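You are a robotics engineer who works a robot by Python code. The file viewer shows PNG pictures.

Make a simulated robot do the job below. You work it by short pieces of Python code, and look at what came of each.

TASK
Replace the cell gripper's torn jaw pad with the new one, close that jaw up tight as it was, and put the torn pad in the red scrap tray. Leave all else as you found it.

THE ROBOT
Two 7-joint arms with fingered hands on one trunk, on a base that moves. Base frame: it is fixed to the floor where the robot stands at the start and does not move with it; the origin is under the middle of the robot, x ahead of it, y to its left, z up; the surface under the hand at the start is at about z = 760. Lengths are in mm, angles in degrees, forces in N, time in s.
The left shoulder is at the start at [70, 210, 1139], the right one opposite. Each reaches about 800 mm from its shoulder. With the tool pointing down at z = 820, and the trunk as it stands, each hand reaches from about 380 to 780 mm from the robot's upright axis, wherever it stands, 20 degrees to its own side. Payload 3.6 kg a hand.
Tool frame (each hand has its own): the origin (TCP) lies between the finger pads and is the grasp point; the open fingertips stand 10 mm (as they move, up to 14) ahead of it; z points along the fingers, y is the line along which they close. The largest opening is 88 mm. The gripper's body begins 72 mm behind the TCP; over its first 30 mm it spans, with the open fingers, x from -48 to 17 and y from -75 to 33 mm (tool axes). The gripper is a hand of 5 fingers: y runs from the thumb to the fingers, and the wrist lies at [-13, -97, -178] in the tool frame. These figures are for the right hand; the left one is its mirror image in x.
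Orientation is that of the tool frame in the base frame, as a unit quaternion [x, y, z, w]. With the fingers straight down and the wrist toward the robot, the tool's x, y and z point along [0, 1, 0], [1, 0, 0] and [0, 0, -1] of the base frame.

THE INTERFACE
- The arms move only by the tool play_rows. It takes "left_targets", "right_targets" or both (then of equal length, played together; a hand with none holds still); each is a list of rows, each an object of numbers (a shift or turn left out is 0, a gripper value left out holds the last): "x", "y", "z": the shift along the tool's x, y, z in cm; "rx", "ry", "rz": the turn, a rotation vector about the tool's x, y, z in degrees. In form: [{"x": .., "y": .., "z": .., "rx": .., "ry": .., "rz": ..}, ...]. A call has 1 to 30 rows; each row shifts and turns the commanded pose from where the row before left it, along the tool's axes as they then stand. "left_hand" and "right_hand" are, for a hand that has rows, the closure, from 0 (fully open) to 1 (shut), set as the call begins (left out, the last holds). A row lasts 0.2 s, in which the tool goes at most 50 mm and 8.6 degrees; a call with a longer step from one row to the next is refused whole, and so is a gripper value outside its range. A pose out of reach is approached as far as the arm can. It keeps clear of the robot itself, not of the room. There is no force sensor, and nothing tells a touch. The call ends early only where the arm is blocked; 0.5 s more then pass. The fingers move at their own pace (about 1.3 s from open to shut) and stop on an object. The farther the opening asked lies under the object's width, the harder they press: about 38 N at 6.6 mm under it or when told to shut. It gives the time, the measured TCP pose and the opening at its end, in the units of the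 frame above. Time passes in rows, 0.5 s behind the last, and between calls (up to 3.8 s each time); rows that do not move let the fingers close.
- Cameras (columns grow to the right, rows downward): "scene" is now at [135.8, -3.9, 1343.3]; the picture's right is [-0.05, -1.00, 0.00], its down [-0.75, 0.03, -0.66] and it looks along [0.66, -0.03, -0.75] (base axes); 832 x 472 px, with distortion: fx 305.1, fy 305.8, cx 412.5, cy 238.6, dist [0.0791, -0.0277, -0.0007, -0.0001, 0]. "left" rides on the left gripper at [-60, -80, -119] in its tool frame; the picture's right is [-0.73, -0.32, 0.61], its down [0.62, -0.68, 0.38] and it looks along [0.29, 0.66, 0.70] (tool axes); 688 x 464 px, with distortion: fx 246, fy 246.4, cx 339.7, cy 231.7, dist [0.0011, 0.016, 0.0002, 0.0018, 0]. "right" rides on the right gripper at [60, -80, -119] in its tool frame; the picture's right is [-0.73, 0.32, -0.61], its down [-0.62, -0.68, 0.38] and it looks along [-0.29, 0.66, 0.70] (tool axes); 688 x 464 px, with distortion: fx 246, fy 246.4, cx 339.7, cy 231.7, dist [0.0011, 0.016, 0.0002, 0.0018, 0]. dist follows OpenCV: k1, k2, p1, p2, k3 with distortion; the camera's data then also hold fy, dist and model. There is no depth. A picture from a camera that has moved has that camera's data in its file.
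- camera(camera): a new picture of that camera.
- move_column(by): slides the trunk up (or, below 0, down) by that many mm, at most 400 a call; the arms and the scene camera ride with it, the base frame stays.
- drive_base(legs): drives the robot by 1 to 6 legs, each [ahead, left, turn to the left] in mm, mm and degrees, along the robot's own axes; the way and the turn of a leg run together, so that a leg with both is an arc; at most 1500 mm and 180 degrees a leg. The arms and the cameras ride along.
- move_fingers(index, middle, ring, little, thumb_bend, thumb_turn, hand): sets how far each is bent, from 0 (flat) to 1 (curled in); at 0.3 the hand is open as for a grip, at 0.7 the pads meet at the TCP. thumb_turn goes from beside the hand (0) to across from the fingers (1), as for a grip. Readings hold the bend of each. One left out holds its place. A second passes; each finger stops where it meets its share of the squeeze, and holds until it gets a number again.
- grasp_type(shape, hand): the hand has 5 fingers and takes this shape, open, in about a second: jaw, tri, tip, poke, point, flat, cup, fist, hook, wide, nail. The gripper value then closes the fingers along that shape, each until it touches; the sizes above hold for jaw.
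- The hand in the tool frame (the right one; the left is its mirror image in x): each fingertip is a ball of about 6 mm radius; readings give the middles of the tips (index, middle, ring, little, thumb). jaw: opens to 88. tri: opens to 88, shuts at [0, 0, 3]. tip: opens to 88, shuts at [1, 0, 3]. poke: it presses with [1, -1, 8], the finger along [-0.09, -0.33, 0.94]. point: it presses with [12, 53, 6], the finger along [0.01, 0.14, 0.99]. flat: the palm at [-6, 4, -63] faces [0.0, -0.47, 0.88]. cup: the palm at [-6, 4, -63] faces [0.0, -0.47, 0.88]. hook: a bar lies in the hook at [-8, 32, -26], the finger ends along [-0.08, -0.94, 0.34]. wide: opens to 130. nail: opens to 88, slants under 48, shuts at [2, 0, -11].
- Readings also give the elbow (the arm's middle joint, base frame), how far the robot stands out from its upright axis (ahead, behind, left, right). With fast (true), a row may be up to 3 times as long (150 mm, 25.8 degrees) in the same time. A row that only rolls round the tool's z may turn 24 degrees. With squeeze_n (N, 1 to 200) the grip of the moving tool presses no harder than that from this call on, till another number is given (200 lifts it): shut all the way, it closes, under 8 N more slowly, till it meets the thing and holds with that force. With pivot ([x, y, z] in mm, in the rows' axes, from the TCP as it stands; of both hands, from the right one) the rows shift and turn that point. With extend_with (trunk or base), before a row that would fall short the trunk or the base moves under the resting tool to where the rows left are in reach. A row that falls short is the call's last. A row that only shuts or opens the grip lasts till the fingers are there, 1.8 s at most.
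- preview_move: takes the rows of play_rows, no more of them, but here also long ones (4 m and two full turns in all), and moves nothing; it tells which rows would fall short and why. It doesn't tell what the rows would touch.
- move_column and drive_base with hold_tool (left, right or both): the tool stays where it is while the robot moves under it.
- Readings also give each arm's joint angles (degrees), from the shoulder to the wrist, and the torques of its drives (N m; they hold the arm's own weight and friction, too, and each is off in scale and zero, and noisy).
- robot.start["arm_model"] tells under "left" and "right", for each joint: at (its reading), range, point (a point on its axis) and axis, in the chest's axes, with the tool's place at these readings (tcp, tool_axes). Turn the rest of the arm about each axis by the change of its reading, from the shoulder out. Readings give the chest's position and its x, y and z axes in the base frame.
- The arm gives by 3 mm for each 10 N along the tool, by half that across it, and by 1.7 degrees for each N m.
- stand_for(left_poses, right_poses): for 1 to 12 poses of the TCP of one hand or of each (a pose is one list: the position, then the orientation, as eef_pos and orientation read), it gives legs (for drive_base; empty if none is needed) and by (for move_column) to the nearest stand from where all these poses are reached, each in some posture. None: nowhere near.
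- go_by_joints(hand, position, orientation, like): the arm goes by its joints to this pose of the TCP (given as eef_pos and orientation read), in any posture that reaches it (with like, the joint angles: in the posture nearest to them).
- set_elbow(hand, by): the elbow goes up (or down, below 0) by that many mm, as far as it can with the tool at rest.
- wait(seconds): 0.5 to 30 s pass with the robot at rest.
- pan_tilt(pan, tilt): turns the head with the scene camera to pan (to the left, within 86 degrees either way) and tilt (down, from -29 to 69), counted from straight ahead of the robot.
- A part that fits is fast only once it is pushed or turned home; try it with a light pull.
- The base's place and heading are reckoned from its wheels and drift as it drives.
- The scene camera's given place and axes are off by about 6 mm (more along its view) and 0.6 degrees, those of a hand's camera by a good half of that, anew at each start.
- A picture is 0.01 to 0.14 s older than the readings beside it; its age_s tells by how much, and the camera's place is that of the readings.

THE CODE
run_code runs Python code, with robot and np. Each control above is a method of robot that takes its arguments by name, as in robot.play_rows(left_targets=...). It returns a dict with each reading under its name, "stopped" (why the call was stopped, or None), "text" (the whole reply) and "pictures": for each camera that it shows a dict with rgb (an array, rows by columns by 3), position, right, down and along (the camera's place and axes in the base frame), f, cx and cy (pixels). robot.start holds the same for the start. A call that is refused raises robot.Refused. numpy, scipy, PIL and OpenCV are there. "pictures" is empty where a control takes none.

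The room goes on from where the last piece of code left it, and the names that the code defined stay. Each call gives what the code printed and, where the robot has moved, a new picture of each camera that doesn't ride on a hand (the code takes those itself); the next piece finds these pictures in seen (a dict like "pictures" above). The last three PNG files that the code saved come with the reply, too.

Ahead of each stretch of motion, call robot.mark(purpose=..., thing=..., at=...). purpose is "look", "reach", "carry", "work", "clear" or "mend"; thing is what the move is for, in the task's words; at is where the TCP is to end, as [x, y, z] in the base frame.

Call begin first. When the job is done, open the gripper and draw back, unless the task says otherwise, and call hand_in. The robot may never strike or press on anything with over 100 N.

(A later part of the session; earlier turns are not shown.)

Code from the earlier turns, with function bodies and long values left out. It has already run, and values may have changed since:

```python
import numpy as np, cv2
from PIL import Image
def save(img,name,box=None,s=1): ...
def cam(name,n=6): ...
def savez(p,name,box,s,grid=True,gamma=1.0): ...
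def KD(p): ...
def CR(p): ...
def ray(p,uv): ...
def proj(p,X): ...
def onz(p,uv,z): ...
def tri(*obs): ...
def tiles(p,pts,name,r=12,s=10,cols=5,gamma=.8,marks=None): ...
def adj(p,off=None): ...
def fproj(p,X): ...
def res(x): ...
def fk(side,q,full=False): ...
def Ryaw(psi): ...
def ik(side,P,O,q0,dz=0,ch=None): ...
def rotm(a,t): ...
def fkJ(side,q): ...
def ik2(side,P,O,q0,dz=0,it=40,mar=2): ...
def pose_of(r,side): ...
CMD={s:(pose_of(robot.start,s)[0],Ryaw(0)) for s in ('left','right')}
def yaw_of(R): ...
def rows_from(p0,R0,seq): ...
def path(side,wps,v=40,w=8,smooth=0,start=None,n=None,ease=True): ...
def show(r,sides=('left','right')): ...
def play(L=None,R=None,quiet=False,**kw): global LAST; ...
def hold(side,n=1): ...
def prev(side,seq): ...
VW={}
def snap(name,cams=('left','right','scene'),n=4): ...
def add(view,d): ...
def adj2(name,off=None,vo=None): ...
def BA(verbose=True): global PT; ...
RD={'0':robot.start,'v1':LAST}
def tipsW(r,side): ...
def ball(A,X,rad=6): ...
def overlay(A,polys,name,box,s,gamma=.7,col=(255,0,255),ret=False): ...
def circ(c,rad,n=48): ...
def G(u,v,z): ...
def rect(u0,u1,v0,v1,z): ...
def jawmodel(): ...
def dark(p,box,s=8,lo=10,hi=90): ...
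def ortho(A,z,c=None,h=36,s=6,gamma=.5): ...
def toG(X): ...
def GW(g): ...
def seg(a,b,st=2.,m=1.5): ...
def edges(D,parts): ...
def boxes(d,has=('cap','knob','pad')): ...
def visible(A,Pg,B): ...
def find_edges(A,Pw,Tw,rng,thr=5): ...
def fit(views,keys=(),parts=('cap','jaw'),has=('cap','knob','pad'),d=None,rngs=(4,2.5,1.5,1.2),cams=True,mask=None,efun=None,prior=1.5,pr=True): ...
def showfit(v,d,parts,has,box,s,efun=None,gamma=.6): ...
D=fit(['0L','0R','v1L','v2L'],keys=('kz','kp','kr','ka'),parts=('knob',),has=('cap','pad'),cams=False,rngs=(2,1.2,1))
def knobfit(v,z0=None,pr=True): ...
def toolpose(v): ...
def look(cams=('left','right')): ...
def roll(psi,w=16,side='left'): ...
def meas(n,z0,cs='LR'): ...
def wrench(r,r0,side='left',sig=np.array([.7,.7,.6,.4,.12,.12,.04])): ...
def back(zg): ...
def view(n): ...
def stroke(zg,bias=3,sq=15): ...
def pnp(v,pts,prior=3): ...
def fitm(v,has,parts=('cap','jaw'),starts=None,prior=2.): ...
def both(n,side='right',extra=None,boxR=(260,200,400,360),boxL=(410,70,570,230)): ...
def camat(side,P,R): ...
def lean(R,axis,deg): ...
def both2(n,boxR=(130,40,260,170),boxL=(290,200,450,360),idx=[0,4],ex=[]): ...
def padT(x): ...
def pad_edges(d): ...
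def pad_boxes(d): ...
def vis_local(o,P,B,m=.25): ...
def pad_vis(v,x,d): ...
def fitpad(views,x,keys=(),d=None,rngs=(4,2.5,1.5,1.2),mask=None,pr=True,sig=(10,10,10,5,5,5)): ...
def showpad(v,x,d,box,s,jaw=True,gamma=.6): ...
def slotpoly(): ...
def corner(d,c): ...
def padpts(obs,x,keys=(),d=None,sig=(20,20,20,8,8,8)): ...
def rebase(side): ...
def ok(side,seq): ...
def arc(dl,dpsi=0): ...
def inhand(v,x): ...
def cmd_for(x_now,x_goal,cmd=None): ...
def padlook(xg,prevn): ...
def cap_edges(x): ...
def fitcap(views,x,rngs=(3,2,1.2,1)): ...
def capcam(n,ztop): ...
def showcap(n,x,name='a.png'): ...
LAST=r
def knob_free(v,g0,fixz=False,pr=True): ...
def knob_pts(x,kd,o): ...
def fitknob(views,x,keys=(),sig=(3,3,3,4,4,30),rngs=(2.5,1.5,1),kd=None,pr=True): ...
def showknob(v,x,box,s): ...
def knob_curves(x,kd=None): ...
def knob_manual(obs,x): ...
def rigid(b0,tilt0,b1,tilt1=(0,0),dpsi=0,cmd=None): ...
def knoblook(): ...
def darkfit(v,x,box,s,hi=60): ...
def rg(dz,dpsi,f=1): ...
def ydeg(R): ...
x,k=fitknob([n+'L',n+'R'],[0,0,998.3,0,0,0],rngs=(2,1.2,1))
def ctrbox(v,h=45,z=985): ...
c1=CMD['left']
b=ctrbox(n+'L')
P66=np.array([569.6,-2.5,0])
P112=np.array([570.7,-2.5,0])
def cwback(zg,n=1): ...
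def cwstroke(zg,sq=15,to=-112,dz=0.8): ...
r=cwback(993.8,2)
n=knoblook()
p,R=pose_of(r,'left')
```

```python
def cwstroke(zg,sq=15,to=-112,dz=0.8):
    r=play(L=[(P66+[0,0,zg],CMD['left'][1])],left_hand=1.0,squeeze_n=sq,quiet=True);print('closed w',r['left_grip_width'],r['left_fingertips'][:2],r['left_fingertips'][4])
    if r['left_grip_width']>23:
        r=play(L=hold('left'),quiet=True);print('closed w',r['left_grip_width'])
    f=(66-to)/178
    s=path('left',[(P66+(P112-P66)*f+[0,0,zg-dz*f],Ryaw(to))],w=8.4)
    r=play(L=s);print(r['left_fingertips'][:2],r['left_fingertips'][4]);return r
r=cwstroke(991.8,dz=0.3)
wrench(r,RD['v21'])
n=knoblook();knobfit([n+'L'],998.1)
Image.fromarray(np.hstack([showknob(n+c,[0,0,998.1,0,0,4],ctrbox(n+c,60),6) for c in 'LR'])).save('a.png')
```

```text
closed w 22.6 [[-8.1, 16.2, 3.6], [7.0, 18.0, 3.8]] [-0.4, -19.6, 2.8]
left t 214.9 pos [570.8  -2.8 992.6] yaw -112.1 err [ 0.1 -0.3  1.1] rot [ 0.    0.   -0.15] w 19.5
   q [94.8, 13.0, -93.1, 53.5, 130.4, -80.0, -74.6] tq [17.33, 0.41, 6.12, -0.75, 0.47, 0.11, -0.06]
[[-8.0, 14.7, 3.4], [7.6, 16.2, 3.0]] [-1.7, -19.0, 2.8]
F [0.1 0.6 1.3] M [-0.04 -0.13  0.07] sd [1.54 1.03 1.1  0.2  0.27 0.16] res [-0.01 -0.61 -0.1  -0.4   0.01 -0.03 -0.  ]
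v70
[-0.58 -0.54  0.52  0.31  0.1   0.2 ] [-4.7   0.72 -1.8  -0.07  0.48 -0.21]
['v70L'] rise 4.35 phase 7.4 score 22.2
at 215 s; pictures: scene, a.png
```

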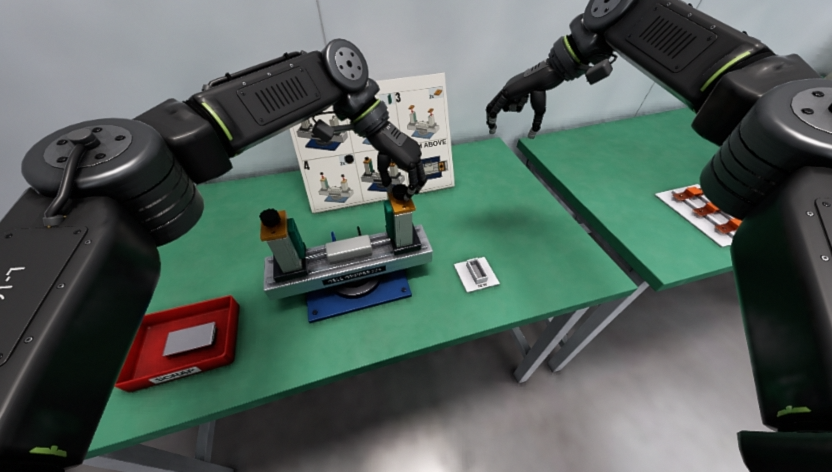

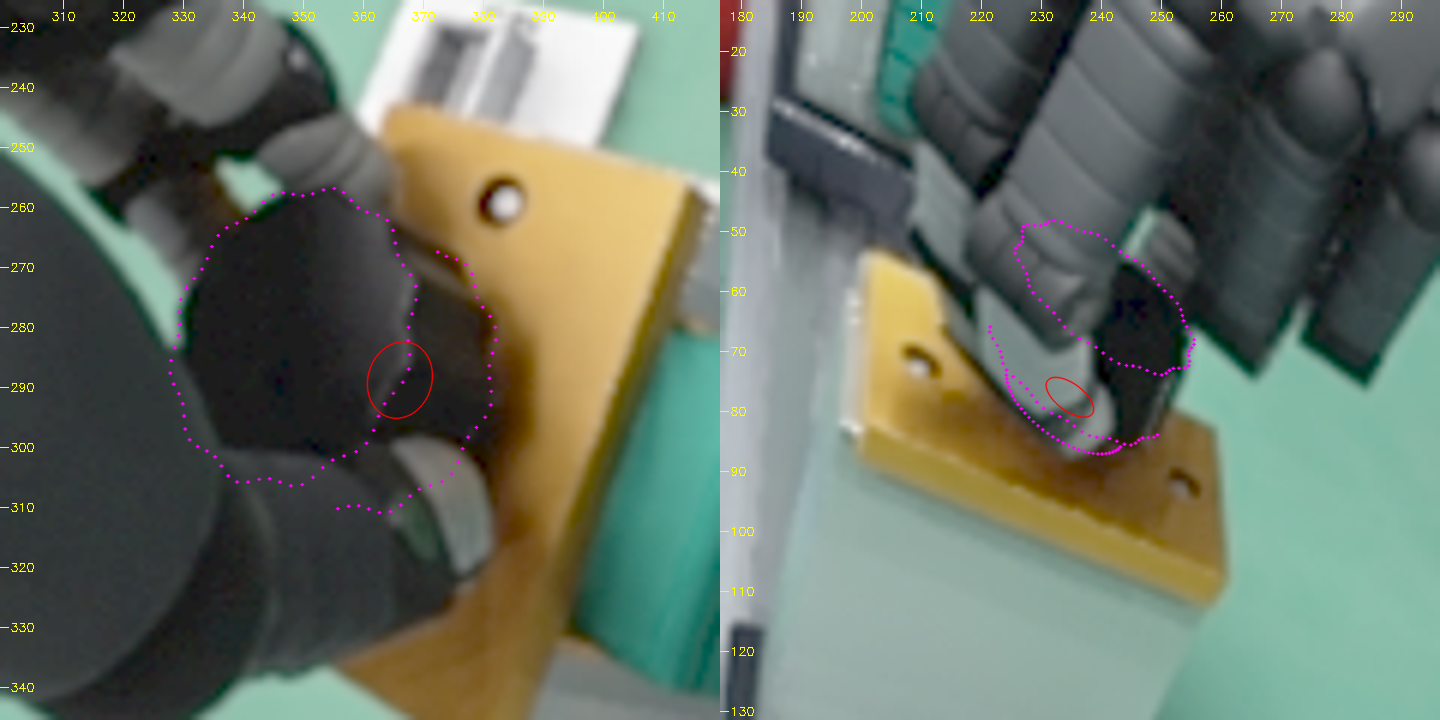

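```python
HIST=[]
def cwopen(z0):
    play(L=hold('left'),left_hand=0.5,quiet=True)
    n=knoblook();b=knobfit([n+'L'],z0);HIST.append((n,round(b[1]-D['kz'],2),round(b[2],1)));return b[1]-D['kz']
def cwroll(zg):
    psi=yaw_of(CMD['left'][1])
    s=[(P66+[0,0,zg],Ryaw(psi+8))]
    s+=path('left',[(P66+[0,0,zg],Ryaw(66))],w=17,start=s[-1])
    assert ok('left',s)
    return play(L=s,quiet=True)
rise=4.3
for i in range(2):
    rise=cwopen(D['kz']+rise)
    zg=987.4+min(max(rise,0),4.5)
    cwroll(zg);r=cwstroke(zg,dz=0.3);wrench(r,RD['v21']);rise-=0.58
print(HIST)
n=knoblook();knobfit([n+'L'],D['kz']+rise)
Image.fromarray(np.hstack([showknob(n+c,[0,0,D['kz']+rise,0,0,4],ctrbox(n+c,60),6) for c in 'LR'])).save('a.png')
```

```text
v71
[-0.03  0.32  1.06  0.39  0.13  0.25] [-4.27  0.32 -1.33 -0.15  0.39 -0.2 ]
['v71L'] rise 3.90 phase 9.1 score 31.4
closed w 21.0 [[-6.7, 17.5, 4.2], [8.3, 15.8, 3.1]] [0.4, -17.0, 1.5]
left t 227.0 pos [570.2  -1.7 992.4] yaw -112.1 err [-0.5  0.8  1.4] rot [-0.23  0.04 -0.15] w 21.2
   q [95.2, 13.2, -94.0, 54.0, 131.3, -79.3, -74.8] tq [16.83, -1.63, 5.54, 0.21, 1.12, -0.37, 0.06]
[[-7.5, 15.8, 2.8], [8.1, 15.9, 2.3]] [-1.7, -18.0, 1.9]
F [-3.4 -0.9  0.8] M [-0.02 -0.03  0.01] sd [1.53 1.04 1.1  0.21 0.27 0.16] res [-0.34 -0.13  0.53 -0.09 -0.02 -0.01  0.  ]
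v72
[-0.47  0.02  0.47  0.41  0.11  0.23] [-4.24  0.04 -1.2  -0.18  0.38 -0.21]
['v72L'] rise 3.33 phase 12.0 score 29.2
closed w 25.1 [[-6.8, 19.4, 3.3], [6.9, 15.7, 2.8]] [0.4, -18.4, 2.0]
closed w 25.0
left t 239.0 pos [571.6  -0.9 991.4] yaw -112.0 err [0.9  1.6  0.97] rot [-0.18 -0.32 -0.01] w 21.8
   q [94.9, 13.7, -93.2, 54.9, 130.2, -79.0, -74.2] tq [16.37, -1.66, 5.44, 0.64, 1.25, -1.09, 0.15]
[[-6.9, 17.0, 2.7], [8.5, 16.0, 2.7]] [0.4, -18.4, 2.0]
F [-6.3  0.7  1. ] M [ 0.02 -0.01 -0.02] sd [1.53 1.04 1.1  0.21 0.27 0.16] res [-0.22  0.04  0.31 -0.01 -0.01 -0.    0.  ]
[('v71', np.float64(3.9), np.float64(9.1)), ('v72', np.float64(3.33), np.float64(12.0))]
v73
[-0.79 -0.38  1.31  0.31  0.08  0.12] [-4.89  0.45 -1.3  -0.03  0.46 -0.05]
['v73L'] rise 3.00 phase 12.7 score 22.1
at 239 s; pictures: scene, a.png
```

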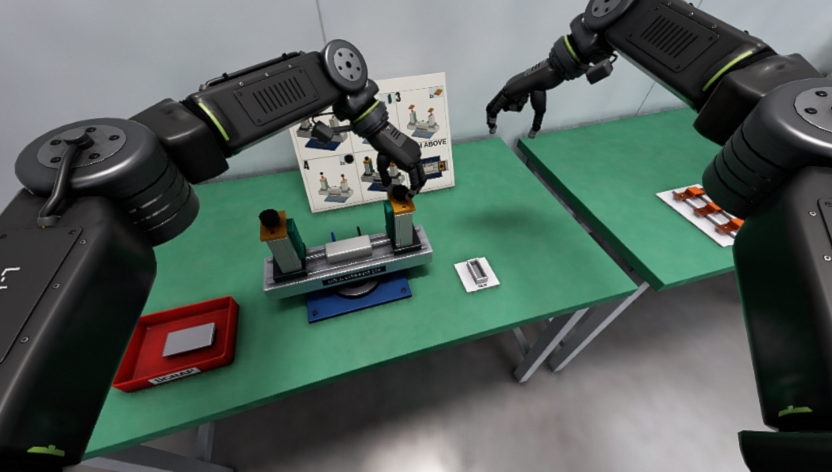

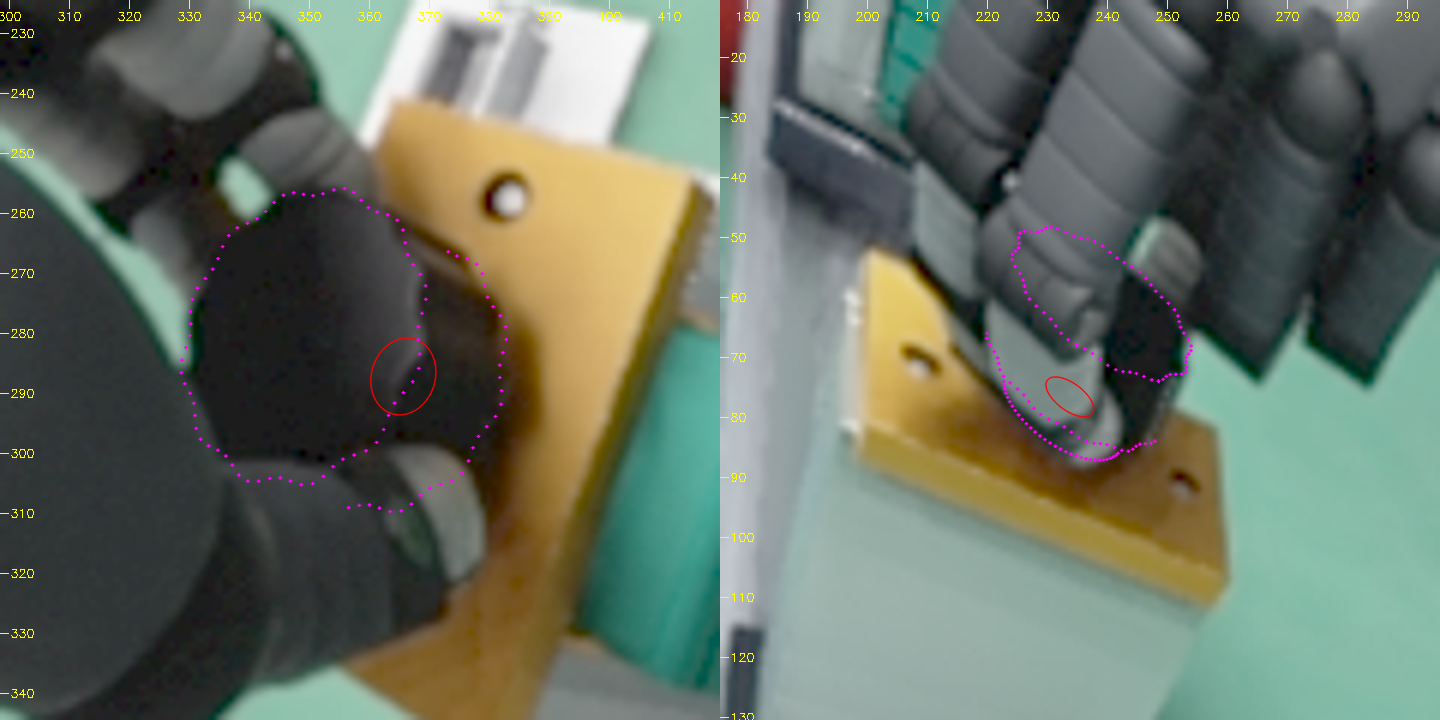

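```python
P112=np.array([571.2,-2.5,0])
for i in range(3):
    rise=cwopen(D['kz']+rise)
    zg=987.6+min(max(rise,0),4.5)
    cwroll(zg);r=cwstroke(zg,dz=0.3);wrench(r,RD['v21']);rise-=0.58
print(HIST)
n=knoblook();knobfit([n+'L'],D['kz']+rise)
Image.fromarray(np.hstack([showknob(n+c,[0,0,D['kz']+rise,0,0,4],ctrbox(n+c,60),6) for c in 'LR'])).save('a.png')
```

```text
v74
[-0.15  0.68  0.98  0.46  0.1   0.24] [-3.65 -0.47 -0.28 -0.22  0.29 -0.25]
['v74L'] rise 2.53 phase 13.0 score 27.1
closed w 22.7 [[-8.1, 19.3, 2.9], [7.7, 16.4, 3.0]] [0.5, -16.8, 2.2]
left t 251.0 pos [573.6  -2.4 991.8] yaw -111.9 err [2.4  0.1  1.97] rot [0.02 0.11 0.1 ] w 21.1
   q [94.9, 13.1, -92.9, 53.8, 130.2, -79.8, -74.1] tq [15.02, -2.27, 5.27, 1.71, 1.61, -1.5, 0.25]
[[-6.5, 18.0, 3.1], [9.0, 14.5, 3.2]] [0.6, -18.1, 2.0]
F [-9.7  0.2 -0.5] M [-0.05 -0.03  0.02] sd [1.53 1.04 1.1  0.21 0.27 0.16] res [-0.06 -0.28  0.13 -0.14 -0.01 -0.01  0.  ]
v75
[-0.34  1.19  0.48  0.48  0.1   0.21] [-3.81 -0.34 -0.47 -0.21  0.32 -0.23]
['v75L'] rise 2.09 phase 18.3 score 34.9
closed w 24.3 [[-6.9, 19.2, 3.5], [8.1, 16.1, 2.9]] [-0.5, -16.3, 1.8]
closed w 24.2
left t 263.6 pos [573.9  -2.6 992.1] yaw -112.0 err [ 2.7  -0.1   2.71] rot [ 0.    0.   -0.01] w 21.4
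   q [95.8, 12.9, -94.7, 53.3, 132.0, -79.5, -75.1] tq [16.27, -1.19, 4.8, 0.61, 1.28, -1.61, 0.22]
[[-7.4, 17.9, 3.4], [8.0, 14.4, 3.5]] [-1.2, -16.7, 2.9]
F [-8.   2.6  1.1] M [-0.03  0.05 -0.03] sd [1.54 1.03 1.1  0.21 0.27 0.16] res [-0.34  0.14  0.67  0.12 -0.03 -0.    0.  ]
v76
[-0.12  0.54  1.16  0.38  0.09  0.21] [-3.7  -0.35 -0.66 -0.22  0.33 -0.25]
['v76L'] rise 1.52 phase 23.4 score 33.4
closed w 22.0 [[-6.8, 18.5, 3.7], [8.2, 15.7, 4.2]] [-0.2, -17.3, 1.4]
left t 275.7 pos [572.6  -1.7 991. ] yaw -111.9 err [1.4  0.8  2.18] rot [-0.22  0.04  0.1 ] w 22.1
   q [95.5, 13.2, -93.9, 53.9, 131.2, -79.4, -74.6] tq [17.85, -0.92, 5.86, -0.08, 1.2, -0.9, 0.13]
[[-7.6, 17.0, 2.9], [7.9, 16.0, 3.1]] [0.0, -18.1, 2.1]
F [-4.7  1.5  3.3] M [ 0.01  0.02 -0.02] sd [1.53 1.03 1.1  0.21 0.27 0.16] res [-0.32  0.1   0.52  0.05 -0.02 -0.    0.  ]
[('v71', np.float64(3.9), np.float64(9.1)), ('v72', np.float64(3.33), np.float64(12.0)), ('v74', np.float64(2.53), np.float64(13.0)), ('v75', np.float64(2.09), np.float64(18.3)), ('v76', np.float64(1.52), np.float64(23.4))]
v77
[-0.36  1.35  0.49  0.35  0.13  0.13] [-4.69  1.25 -1.03 -0.17  0.45 -0.13]
['v77L'] rise 1.01 phase 0.6 score 30.7
at 276 s; pictures: scene, a.png
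```

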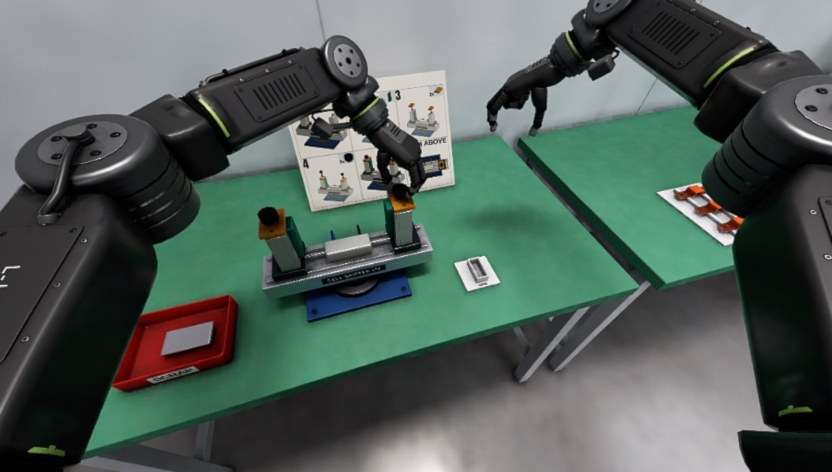

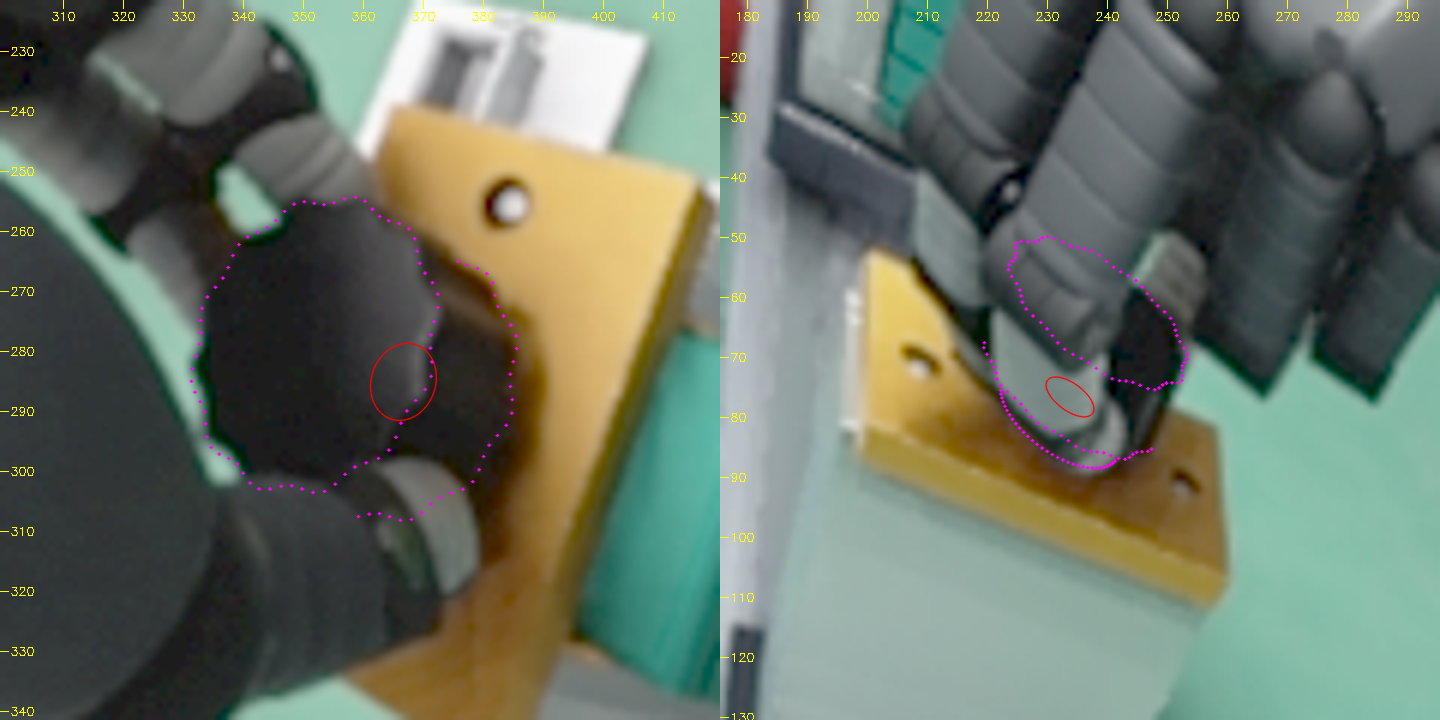

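```python
rise=cwopen(D['kz']+rise)
zg=987.6+min(max(rise,0),4.5)
cwroll(zg);r=cwstroke(zg,dz=0.3);wrench(r,RD['v21']);rise-=0.58
n=knoblook();knobfit([n+'L'],D['kz']+rise)
rise=cwopen(D['kz']+rise);print(HIST)
n=HIST[-1][0]
Image.fromarray(np.hstack([showknob(v,[0,0,D['kz']+z_,0,0,p_],ctrbox(v,50),7) for v,z_,p_ in ((n+'L',rise,HIST[-1][2]),('v2L',0,0))])).save('a.png')
```

```text
v78
[-0.16  0.43  0.7   0.31  0.12  0.13] [-4.78 -0.98 -0.89 -0.2   0.36 -0.18]
['v78L'] rise 0.95 phase 29.8 score 34.9
closed w 19.1 [[-8.3, 16.5, 4.9], [6.9, 16.8, 3.2]] [-0.3, -16.9, 1.4]
left t 287.9 pos [570.4  -1.6 991.1] yaw -112.0 err [-0.8   0.9   2.85] rot [-0.07  0.25 -0.01] w 19.2
   q [94.9, 13.1, -93.5, 53.7, 130.8, -79.7, -74.6] tq [16.62, -0.63, 6.12, -0.1, 0.7, -0.31, 0.04]
[[-7.4, 15.7, 3.8], [8.0, 15.0, 4.5]] [1.3, -18.4, 2.3]
F [-2.4  0.2  0.7] M [ 0.04 -0.11  0.06] sd [1.54 1.03 1.1  0.21 0.27 0.16] res [ 0.06 -0.33 -0.31 -0.29  0.03 -0.01 -0.  ]
v79
[-1.01  0.15  0.93  0.41  0.16  0.11] [-5.09 -0.56 -1.11 -0.16  0.41 -0.12]
['v79L'] rise 0.62 phase 2.2 score 22.2
v80
[-0.47 -0.9   1.33  0.37  0.05  0.27] [-4.63 -1.13 -0.74 -0.22  0.35 -0.19]
['v80L'] rise 0.30 phase 3.1 score 29.7
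[('v71', np.float64(3.9), np.float64(9.1)), ('v72', np.float64(3.33), np.float64(12.0)), ('v74', np.float64(2.53), np.float64(13.0)), ('v75', np.float64(2.09), np.float64(18.3)), ('v76', np.float64(1.52), np.float64(23.4)), ('v78', np.float64(0.95), np.float64(29.8)), ('v80', np.float64(0.3), np.float64(3.1))]
at 290 s; pictures: scene, a.png
```

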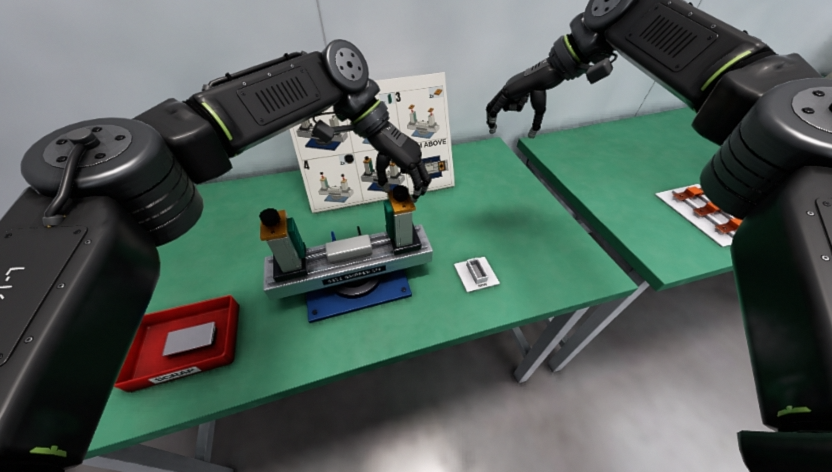

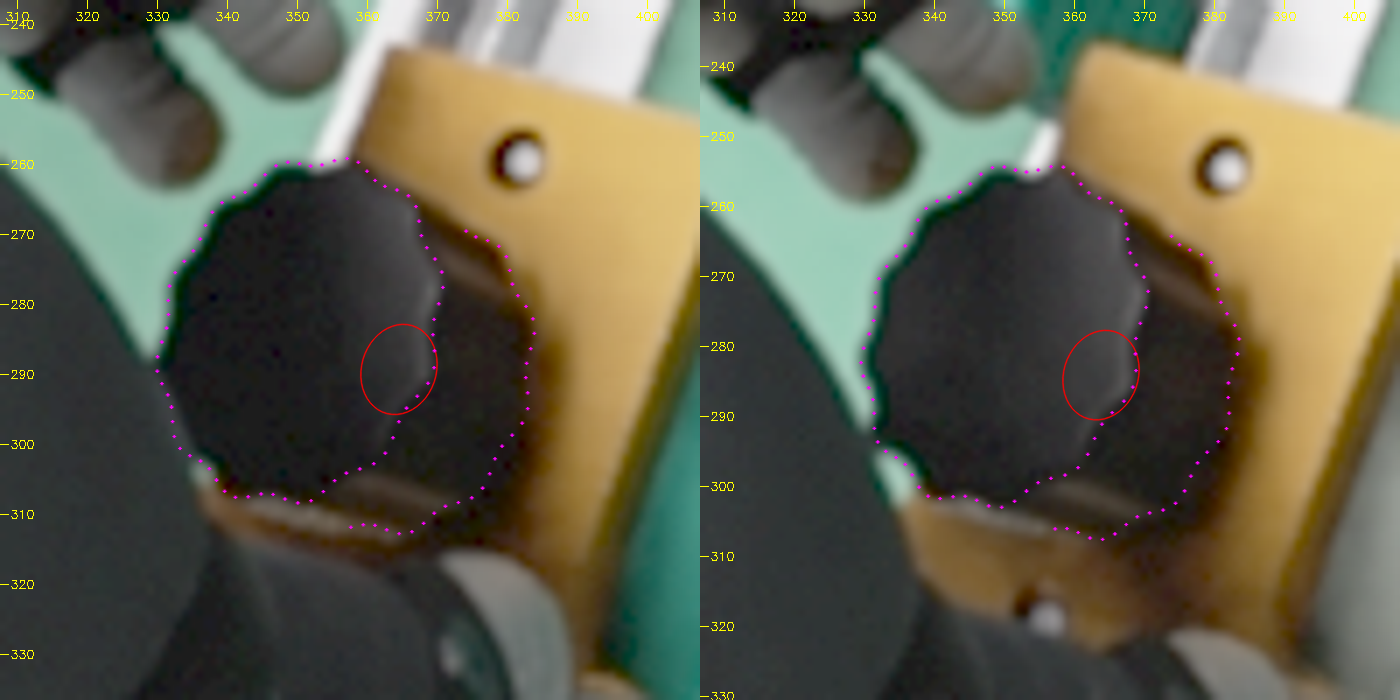

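```python
wrench(RD['v4'],RD['v3']);knobfit(['v4L'],994);knobfit(['v3L'],994)
zg=987.4
robot.mark(purpose='work',thing="jaw's knob (tighten)",at=[570.6,-2.5,zg])
r=cwroll(zg);RD['f66']=r
r=cwstroke(zg,sq=24,to=-24,dz=0.3)
print(r['text'][:900])
n=knoblook();knobfit([n+'L'],D['kz']);knobfit([n+'R'],D['kz'])
Image.fromarray(np.hstack([showknob(n+c,[0,0,D['kz'],0,0,3],ctrbox(n+c,50),7) for c in 'LR'])).save('a.png')
```

```text
F [-0.3 -0.6  0.4] M [-0.13 -0.07  0.16] sd [1.5  1.06 1.09 0.21 0.26 0.16] res [ 0.47 -0.67 -0.65 -0.28  0.02 -0.02 -0.  ]
['v4L'] rise 0.53 phase 11.2 score 13.5
['v3L'] rise -1.06 phase 7.8 score 23.0
closed w 20.7 [[-8.2, 17.5, 2.7], [7.7, 16.3, 2.7]] [0.1, -16.8, 1.1]
left t 298.0 pos [569.9   0.  989.7] yaw -23.9 err [-0.51  2.5   2.45] rot [0.16 0.38 0.08] w 19.7
   q [115.0, 20.8, -116.8, 95.6, 80.0, -47.6, 58.8] tq [15.26, -1.29, 8.07, -1.97, -0.01, 1.28, 0.03]
[[-6.5, 17.5, 3.2], [9.4, 15.8, 2.8]] [-2.3, -15.6, 1.9]
clock: 298.0
left_eef_pos: [569.9, 0.0, 989.7]
left_orientation: [0.838, 0.545, -0.002, -0.003]
left_grip_width: 19.7
left_shape: tri
left_bend: [0.59, 0.62, 1.0, 1.0, 0.6, 1.0]
left_fingertips: [[-6.5, 17.5, 3.2], [9.4, 15.8, 2.8], [20.7, -3.0, -54.5], [30.7, -4.6, -59.4], [-2.3, -15.6, 1.9]]
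left_joint angles: [115.0, 20.8, -116.8, 95.6, 80.0, -47.6, 58.8]
left_joint torques: [15.26, -1.29, 8.07, -1.97, -0.01, 1.28, 0.03]
left_elbow: [343.8, 296.2, 1251.5]
right_eef_pos: [665.4, -213.4, 1051.7]
right_orientation: [0.19, 0.982, -0.001, 0.001]
right_grip_width: 58.5
right_shape: tri
right_bend: [0.45, 0.44, 0.95, 0.96, 0.43, 0.99]
right_fingertips: [[7.4, 33.7, 3.7], [-7.5, 33.5, 2.4], [-21.1, -5.2, -46.9], [-30.8, -6.6, -52.2], [-0.2, -35.9, 4.0]]
right_joint angles: [103.4, 28.4, -102.1, 39.3, 133.4, -75.9, -60.5]
right_joint torques: [15.75, -1.58, 3.71, -0.1, 0.37, 0.29, 0.1]
right_e
v81
[1.01 0.2  2.58 0.24 0.26 0.07] [-4.56 -1.54 -2.58 -0.33  0.34 -0.21]
['v81L'] rise -0.62 phase 12.9 score 28.8
['v81R'] rise -0.49 phase 13.2 score 52.2
at 298 s; pictures: scene, a.png
```

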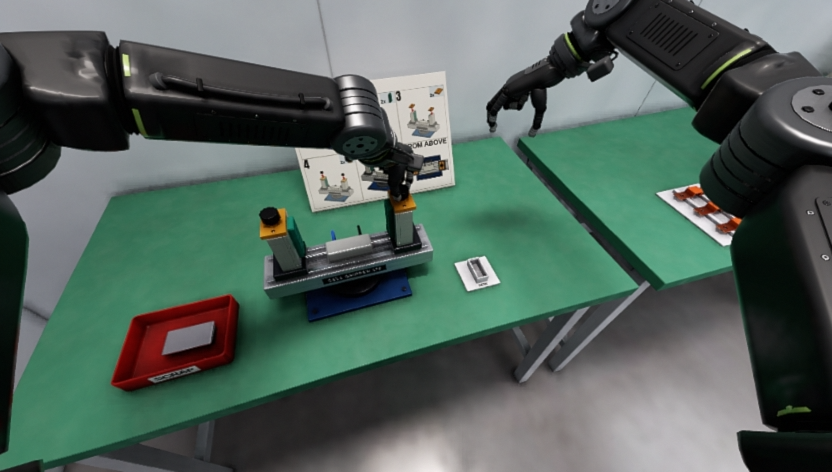

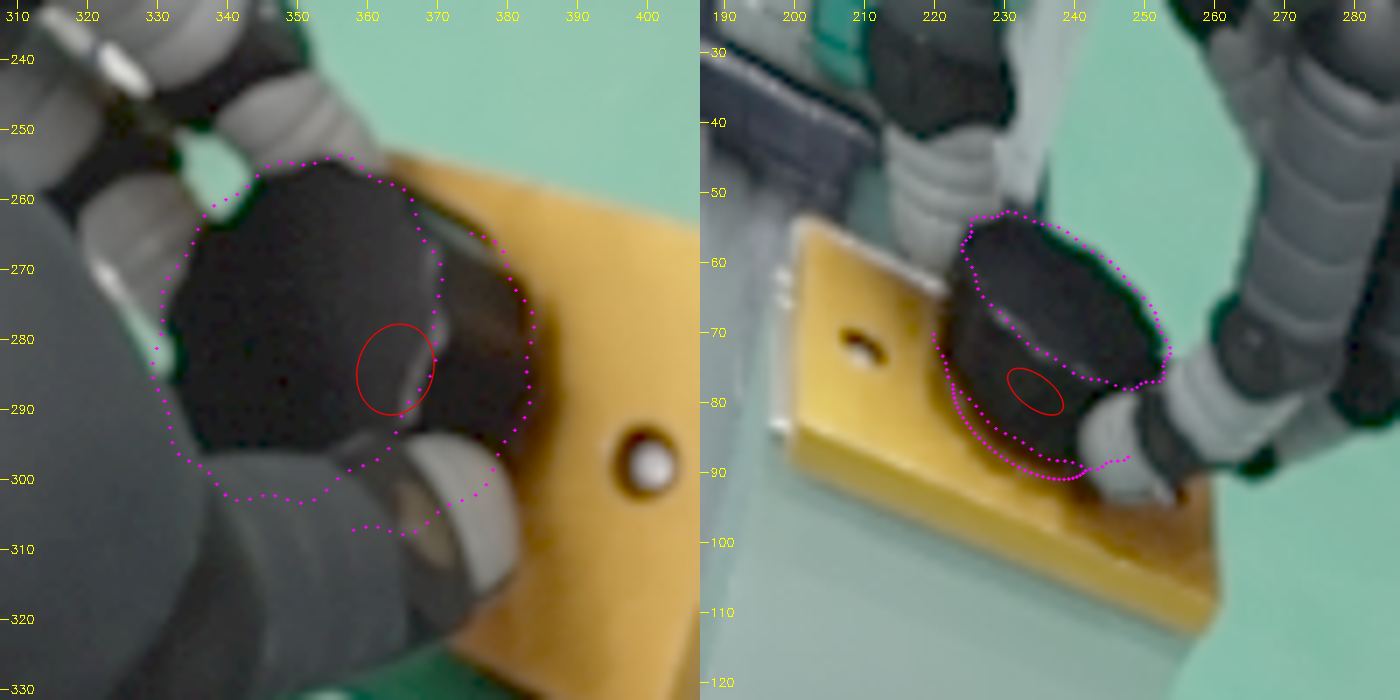

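```python
def tight(to,sq):
    s=path('left',[(CMD['left'][0],Ryaw(to))],w=6,ease=False)
    r=play(L=s,left_hand=1.0,squeeze_n=sq);print(r['left_fingertips'][:2],r['left_fingertips'][4])
    n=knoblook();a=knobfit([n+'L'],D['kz']-.5);b=knobfit([n+'R'],D['kz']-.5);wrench(r,RD['v81'])
    Image.fromarray(np.hstack([showknob(n+c,[0,0,q[1],0,0,q[2]],ctrbox(n+c,50),7) for c,q in zip('LR',(a,b))])).save('a.png')
    return r
r=tight(-42,34)
```

```text
left t 299.2 pos [568.1  -1.6 990.6] yaw -42.2 err [-2.31  0.9   3.35] rot [ 0.2  -0.16 -0.2 ] w 17.2
   q [110.6, 24.8, -112.2, 93.2, 90.0, -42.6, 30.2] tq [15.41, 0.4, 7.72, -3.58, -0.36, 0.85, 0.03]
[[-8.4, 16.5, 3.2], [13.3, 16.3, 3.4]] [-1.4, -14.7, 1.6]
v82
[ 1.59 -0.59  2.43 -0.08  0.08 -0.  ] [-4.65 -0.77 -2.53 -0.48  0.62 -0.08]
['v82L'] rise -0.41 phase 1.9 score 21.4
['v82R'] rise -0.56 phase 28.7 score 27.8
F [2.3 2.9 0.6] M [-0.01  0.13  0.07] sd [1.42 1.32 1.26 0.22 0.24 0.14] res [ 0.33  0.06 -0.32  0.19 -0.03  0.02  0.  ]
at 299 s; pictures: scene, a.png
```

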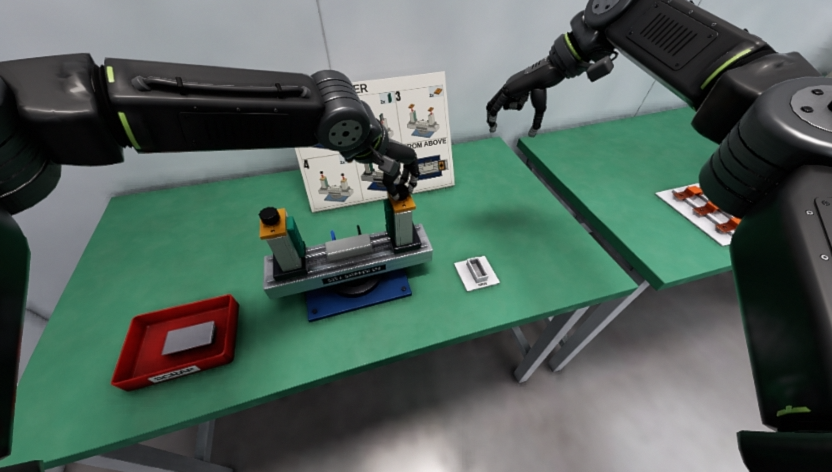

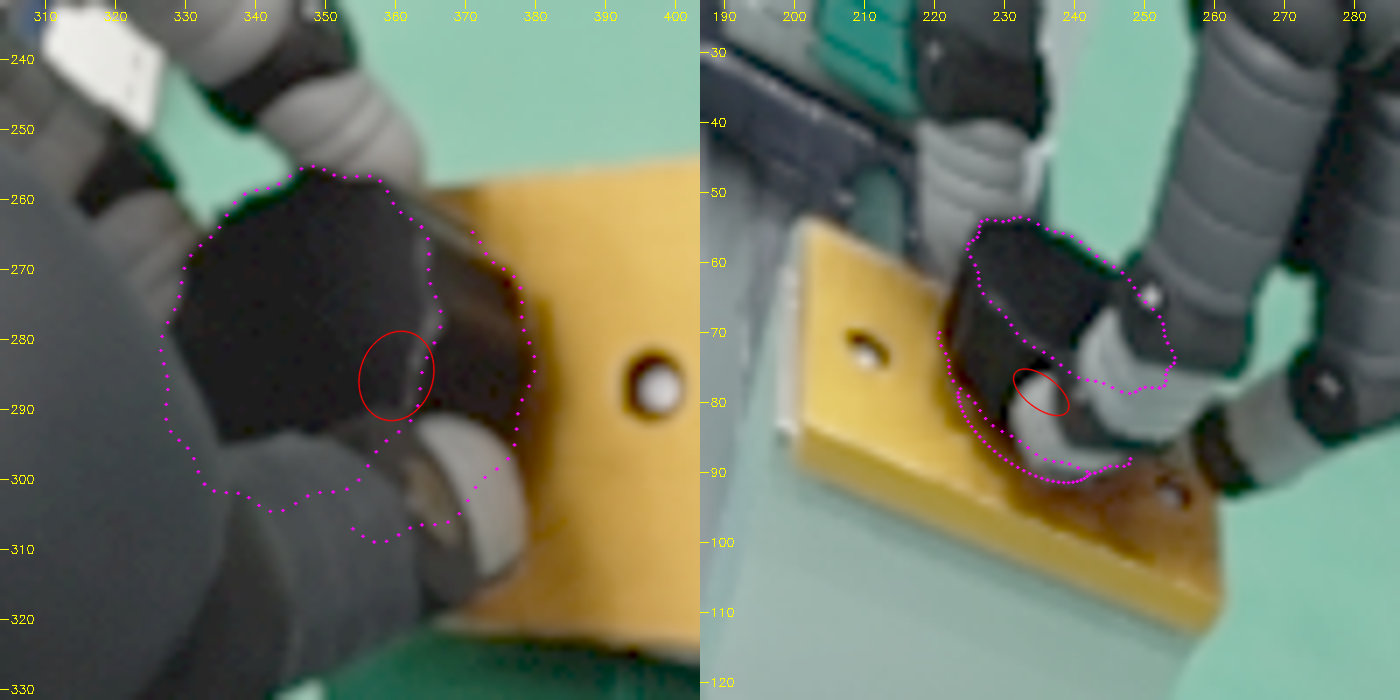

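```python
r=tight(-57,34)
```

```text
left t 300.5 pos [573.2   1.1 989.7] yaw -56.4 err [2.79 3.6  2.45] rot [-0.25  0.04  0.61] w 15.3
   q [105.1, 26.5, -106.1, 88.2, 101.8, -44.0, 3.2] tq [15.51, -3.48, 8.35, 2.01, 1.34, 0.63, -0.06]
[[-13.6, 16.0, 2.8], [5.7, 16.4, 2.5]] [-1.8, -16.4, 2.5]
v83
[ 0.49 -0.21  1.   -0.15 -0.02 -0.  ] [-4.71 -1.43 -2.24 -0.31  0.47 -0.03]
['v83L'] rise -0.52 phase 12.0 score 32.2
['v83R'] rise -0.45 phase 8.6 score 22.5
F [-10.6   0.3   2.4] M [-0.01 -0.07 -0.35] sd [1.41 1.26 1.19 0.22 0.24 0.15] res [-0.53 -0.03  0.58 -0.11 -0.01 -0.02  0.  ]
at 300 s; pictures: scene, a.png
```

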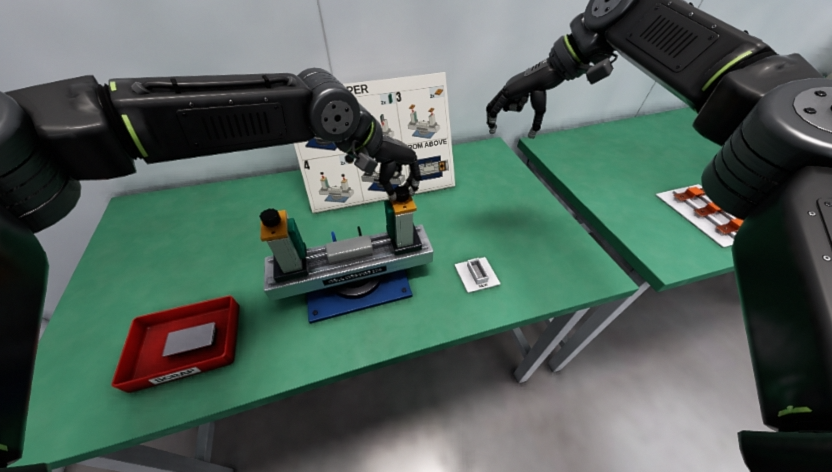

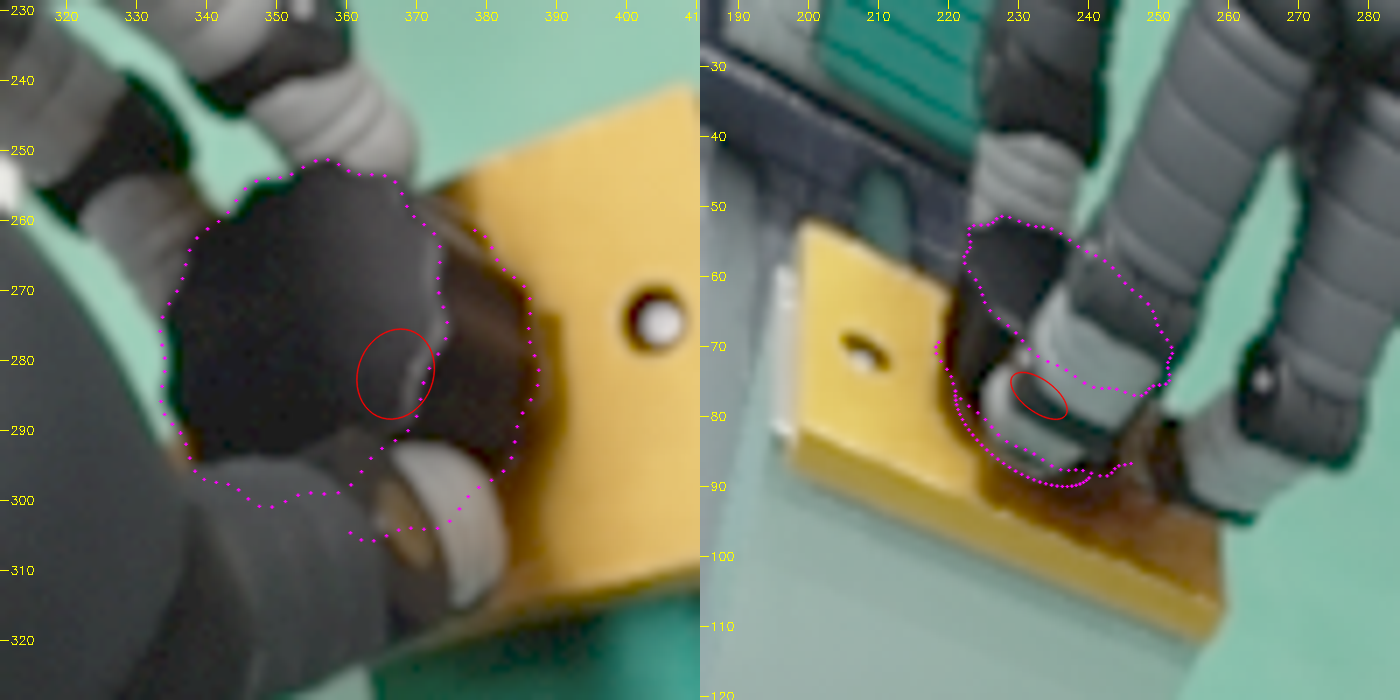

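```python
r=tight(-75,34)
```

```text
left t 301.8 pos [572.    0.1 990.2] yaw -74.5 err [1.59 2.6  2.95] rot [-0.42 -0.29  0.51] w 15.8
   q [98.0, 25.7, -96.9, 80.1, 112.8, -53.0, -26.0] tq [15.46, -2.7, 8.13, 1.44, 1.29, 0.12, -0.19]
[[-13.6, 14.2, 1.7], [9.9, 15.4, 2.8]] [-5.4, -14.8, 2.3]
v84
[-0.04 -1.6   0.57 -0.19 -0.02 -0.08] [-3.95 -0.74 -2.6  -0.32  0.31 -0.26]
['v84L'] rise -0.14 phase 7.3 score 29.4
['v84R'] rise -0.77 phase 2.1 score 21.8
F [-9.4  1.3  2.4] M [-0.12 -0.06 -0.55] sd [1.41 1.18 1.13 0.22 0.25 0.15] res [-0.32 -0.36  0.5  -0.13 -0.03 -0.03  0.  ]
at 302 s; pictures: scene, a.png
```

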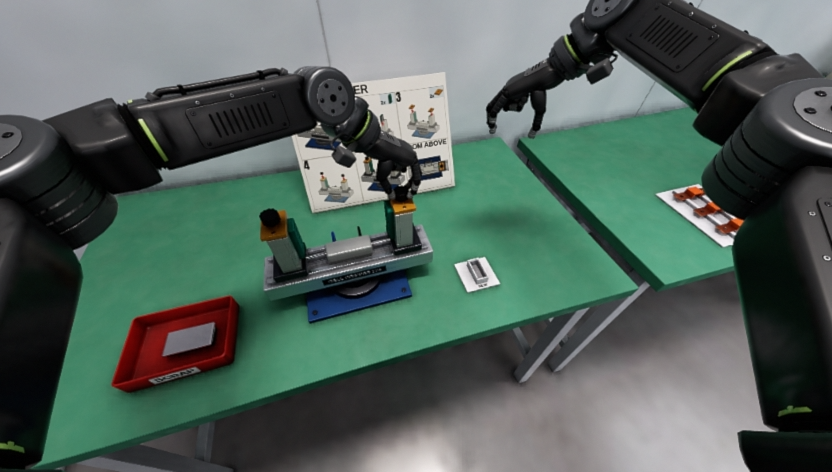

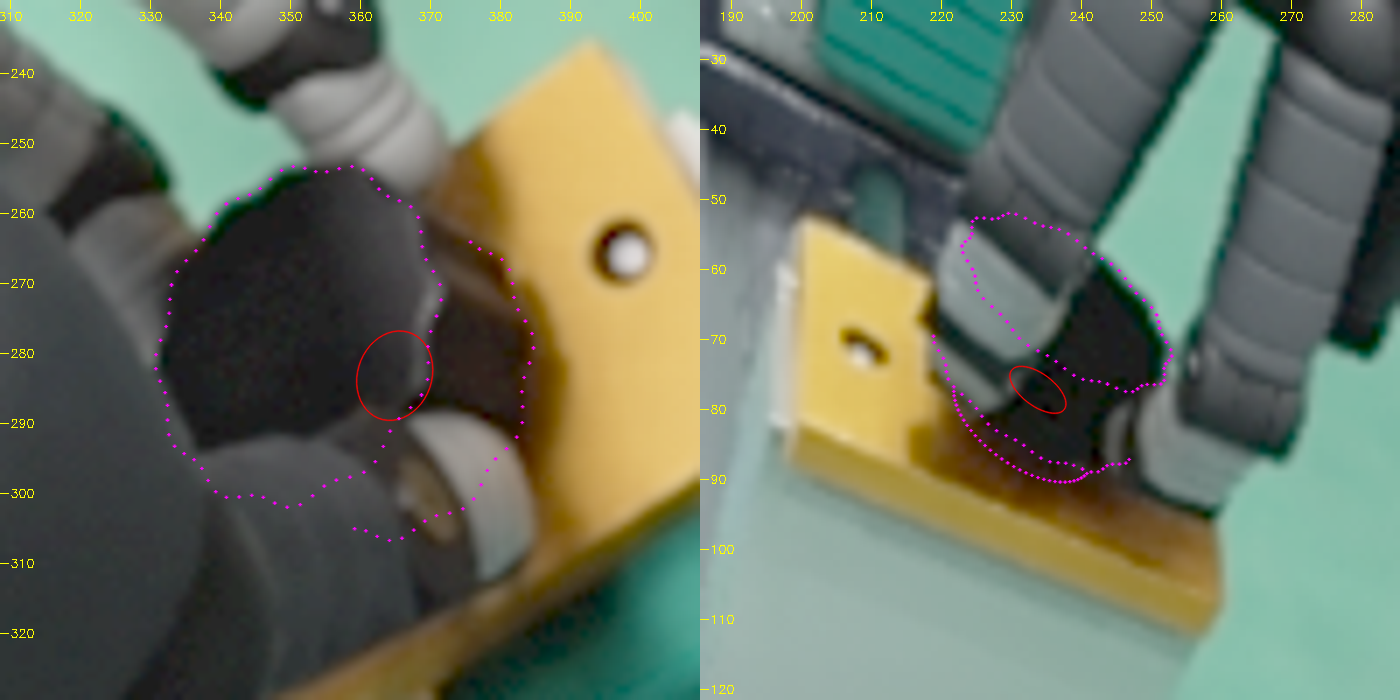

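```python
r=tight(-90,34)
```

```text
left t 303.1 pos [571.1  -9.6 991.2] yaw -90.2 err [ 0.69 -7.1   3.95] rot [-0.11 -0.11 -0.23] w 4.8
   q [94.8, 21.3, -92.3, 70.4, 120.7, -63.4, -47.4] tq [15.34, 6.37, 2.75, -1.65, -0.68, -3.1, -0.06]
[[-7.8, 8.3, 1.8], [7.0, 9.3, 2.3]] [8.3, 15.4, -11.0]
v85
[ 0.4  -0.84  0.56 -0.06  0.01  0.12] [-3.81  0.25 -1.4  -0.23  0.48 -0.15]
['v85L'] rise -0.04 phase 8.8 score 29.4
['v85R'] rise -2.67 phase 27.9 score 10.6
F [-12.6  21.    1. ] M [-0.05 -0.12 -0.23] sd [1.44 1.12 1.1  0.22 0.25 0.16] res [-1.3  -0.41  1.67 -0.27 -0.05 -0.05  0.  ]
at 303 s; pictures: scene, a.png
```

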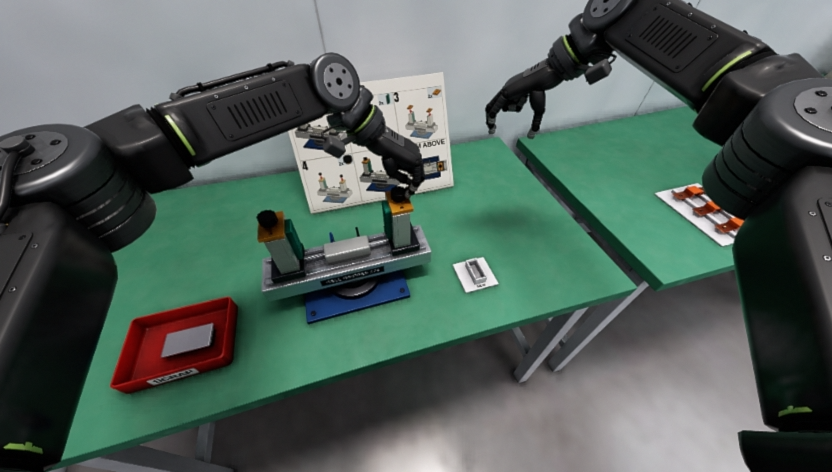

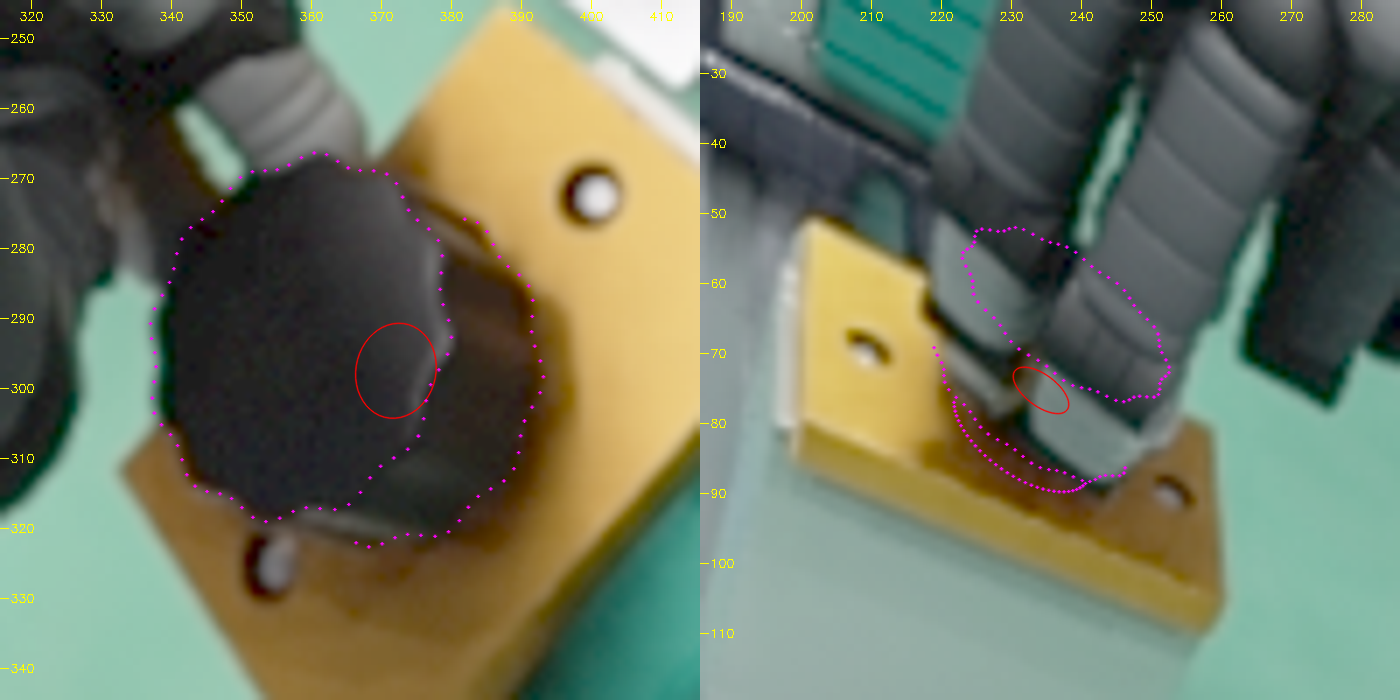

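```python
print(LAST['left_bend'])
robot.mark(purpose='mend',thing="jaw's knob (thumb slipped off)",at=(CMD['left'][0]+[0,0,18]).tolist())
r=robot.move_fingers(index=0.48,middle=0.48,hand='left');LAST=r;show(r,['left']);print(r['left_fingertips'],r['left_bend'])
n=knoblook();knobfit([n+'L'],D['kz'])
Image.fromarray(VW[n+'L']['rgb']).resize((1376,928),Image.BICUBIC).save('a.png')
savez(VW[n+'R'],'b.png',(160,0,320,130),7,gamma=.6)
```

```text
[0.69, 0.69, 1.0, 1.0, 0.81, 1.0]
left t 304.5 pos [569.2  -1.2 990.8] yaw -90.1 err [-1.21  1.3   3.55] rot [ 0.23  0.23 -0.11] w 6.7
   q [94.7, 21.4, -92.5, 70.2, 120.6, -64.0, -47.4] tq [16.4, -0.37, 6.44, -0.79, 0.38, 0.28, 0.02]
[[-6.0, 32.2, 2.9], [8.7, 31.6, 2.9], [20.7, -3.0, -54.5], [30.7, -4.6, -59.4], [-2.7, 27.6, -17.6]] [0.47, 0.48, 1.0, 1.0, 0.93, 1.0]
v86
[-0.67 -0.96  1.34  0.05 -0.04  0.05] [-4.71  0.27 -2.59 -0.21  0.38 -0.17]
['v86L'] rise -0.31 phase 8.2 score 30.1
at 304 s; pictures: scene, a.png, b.png
```

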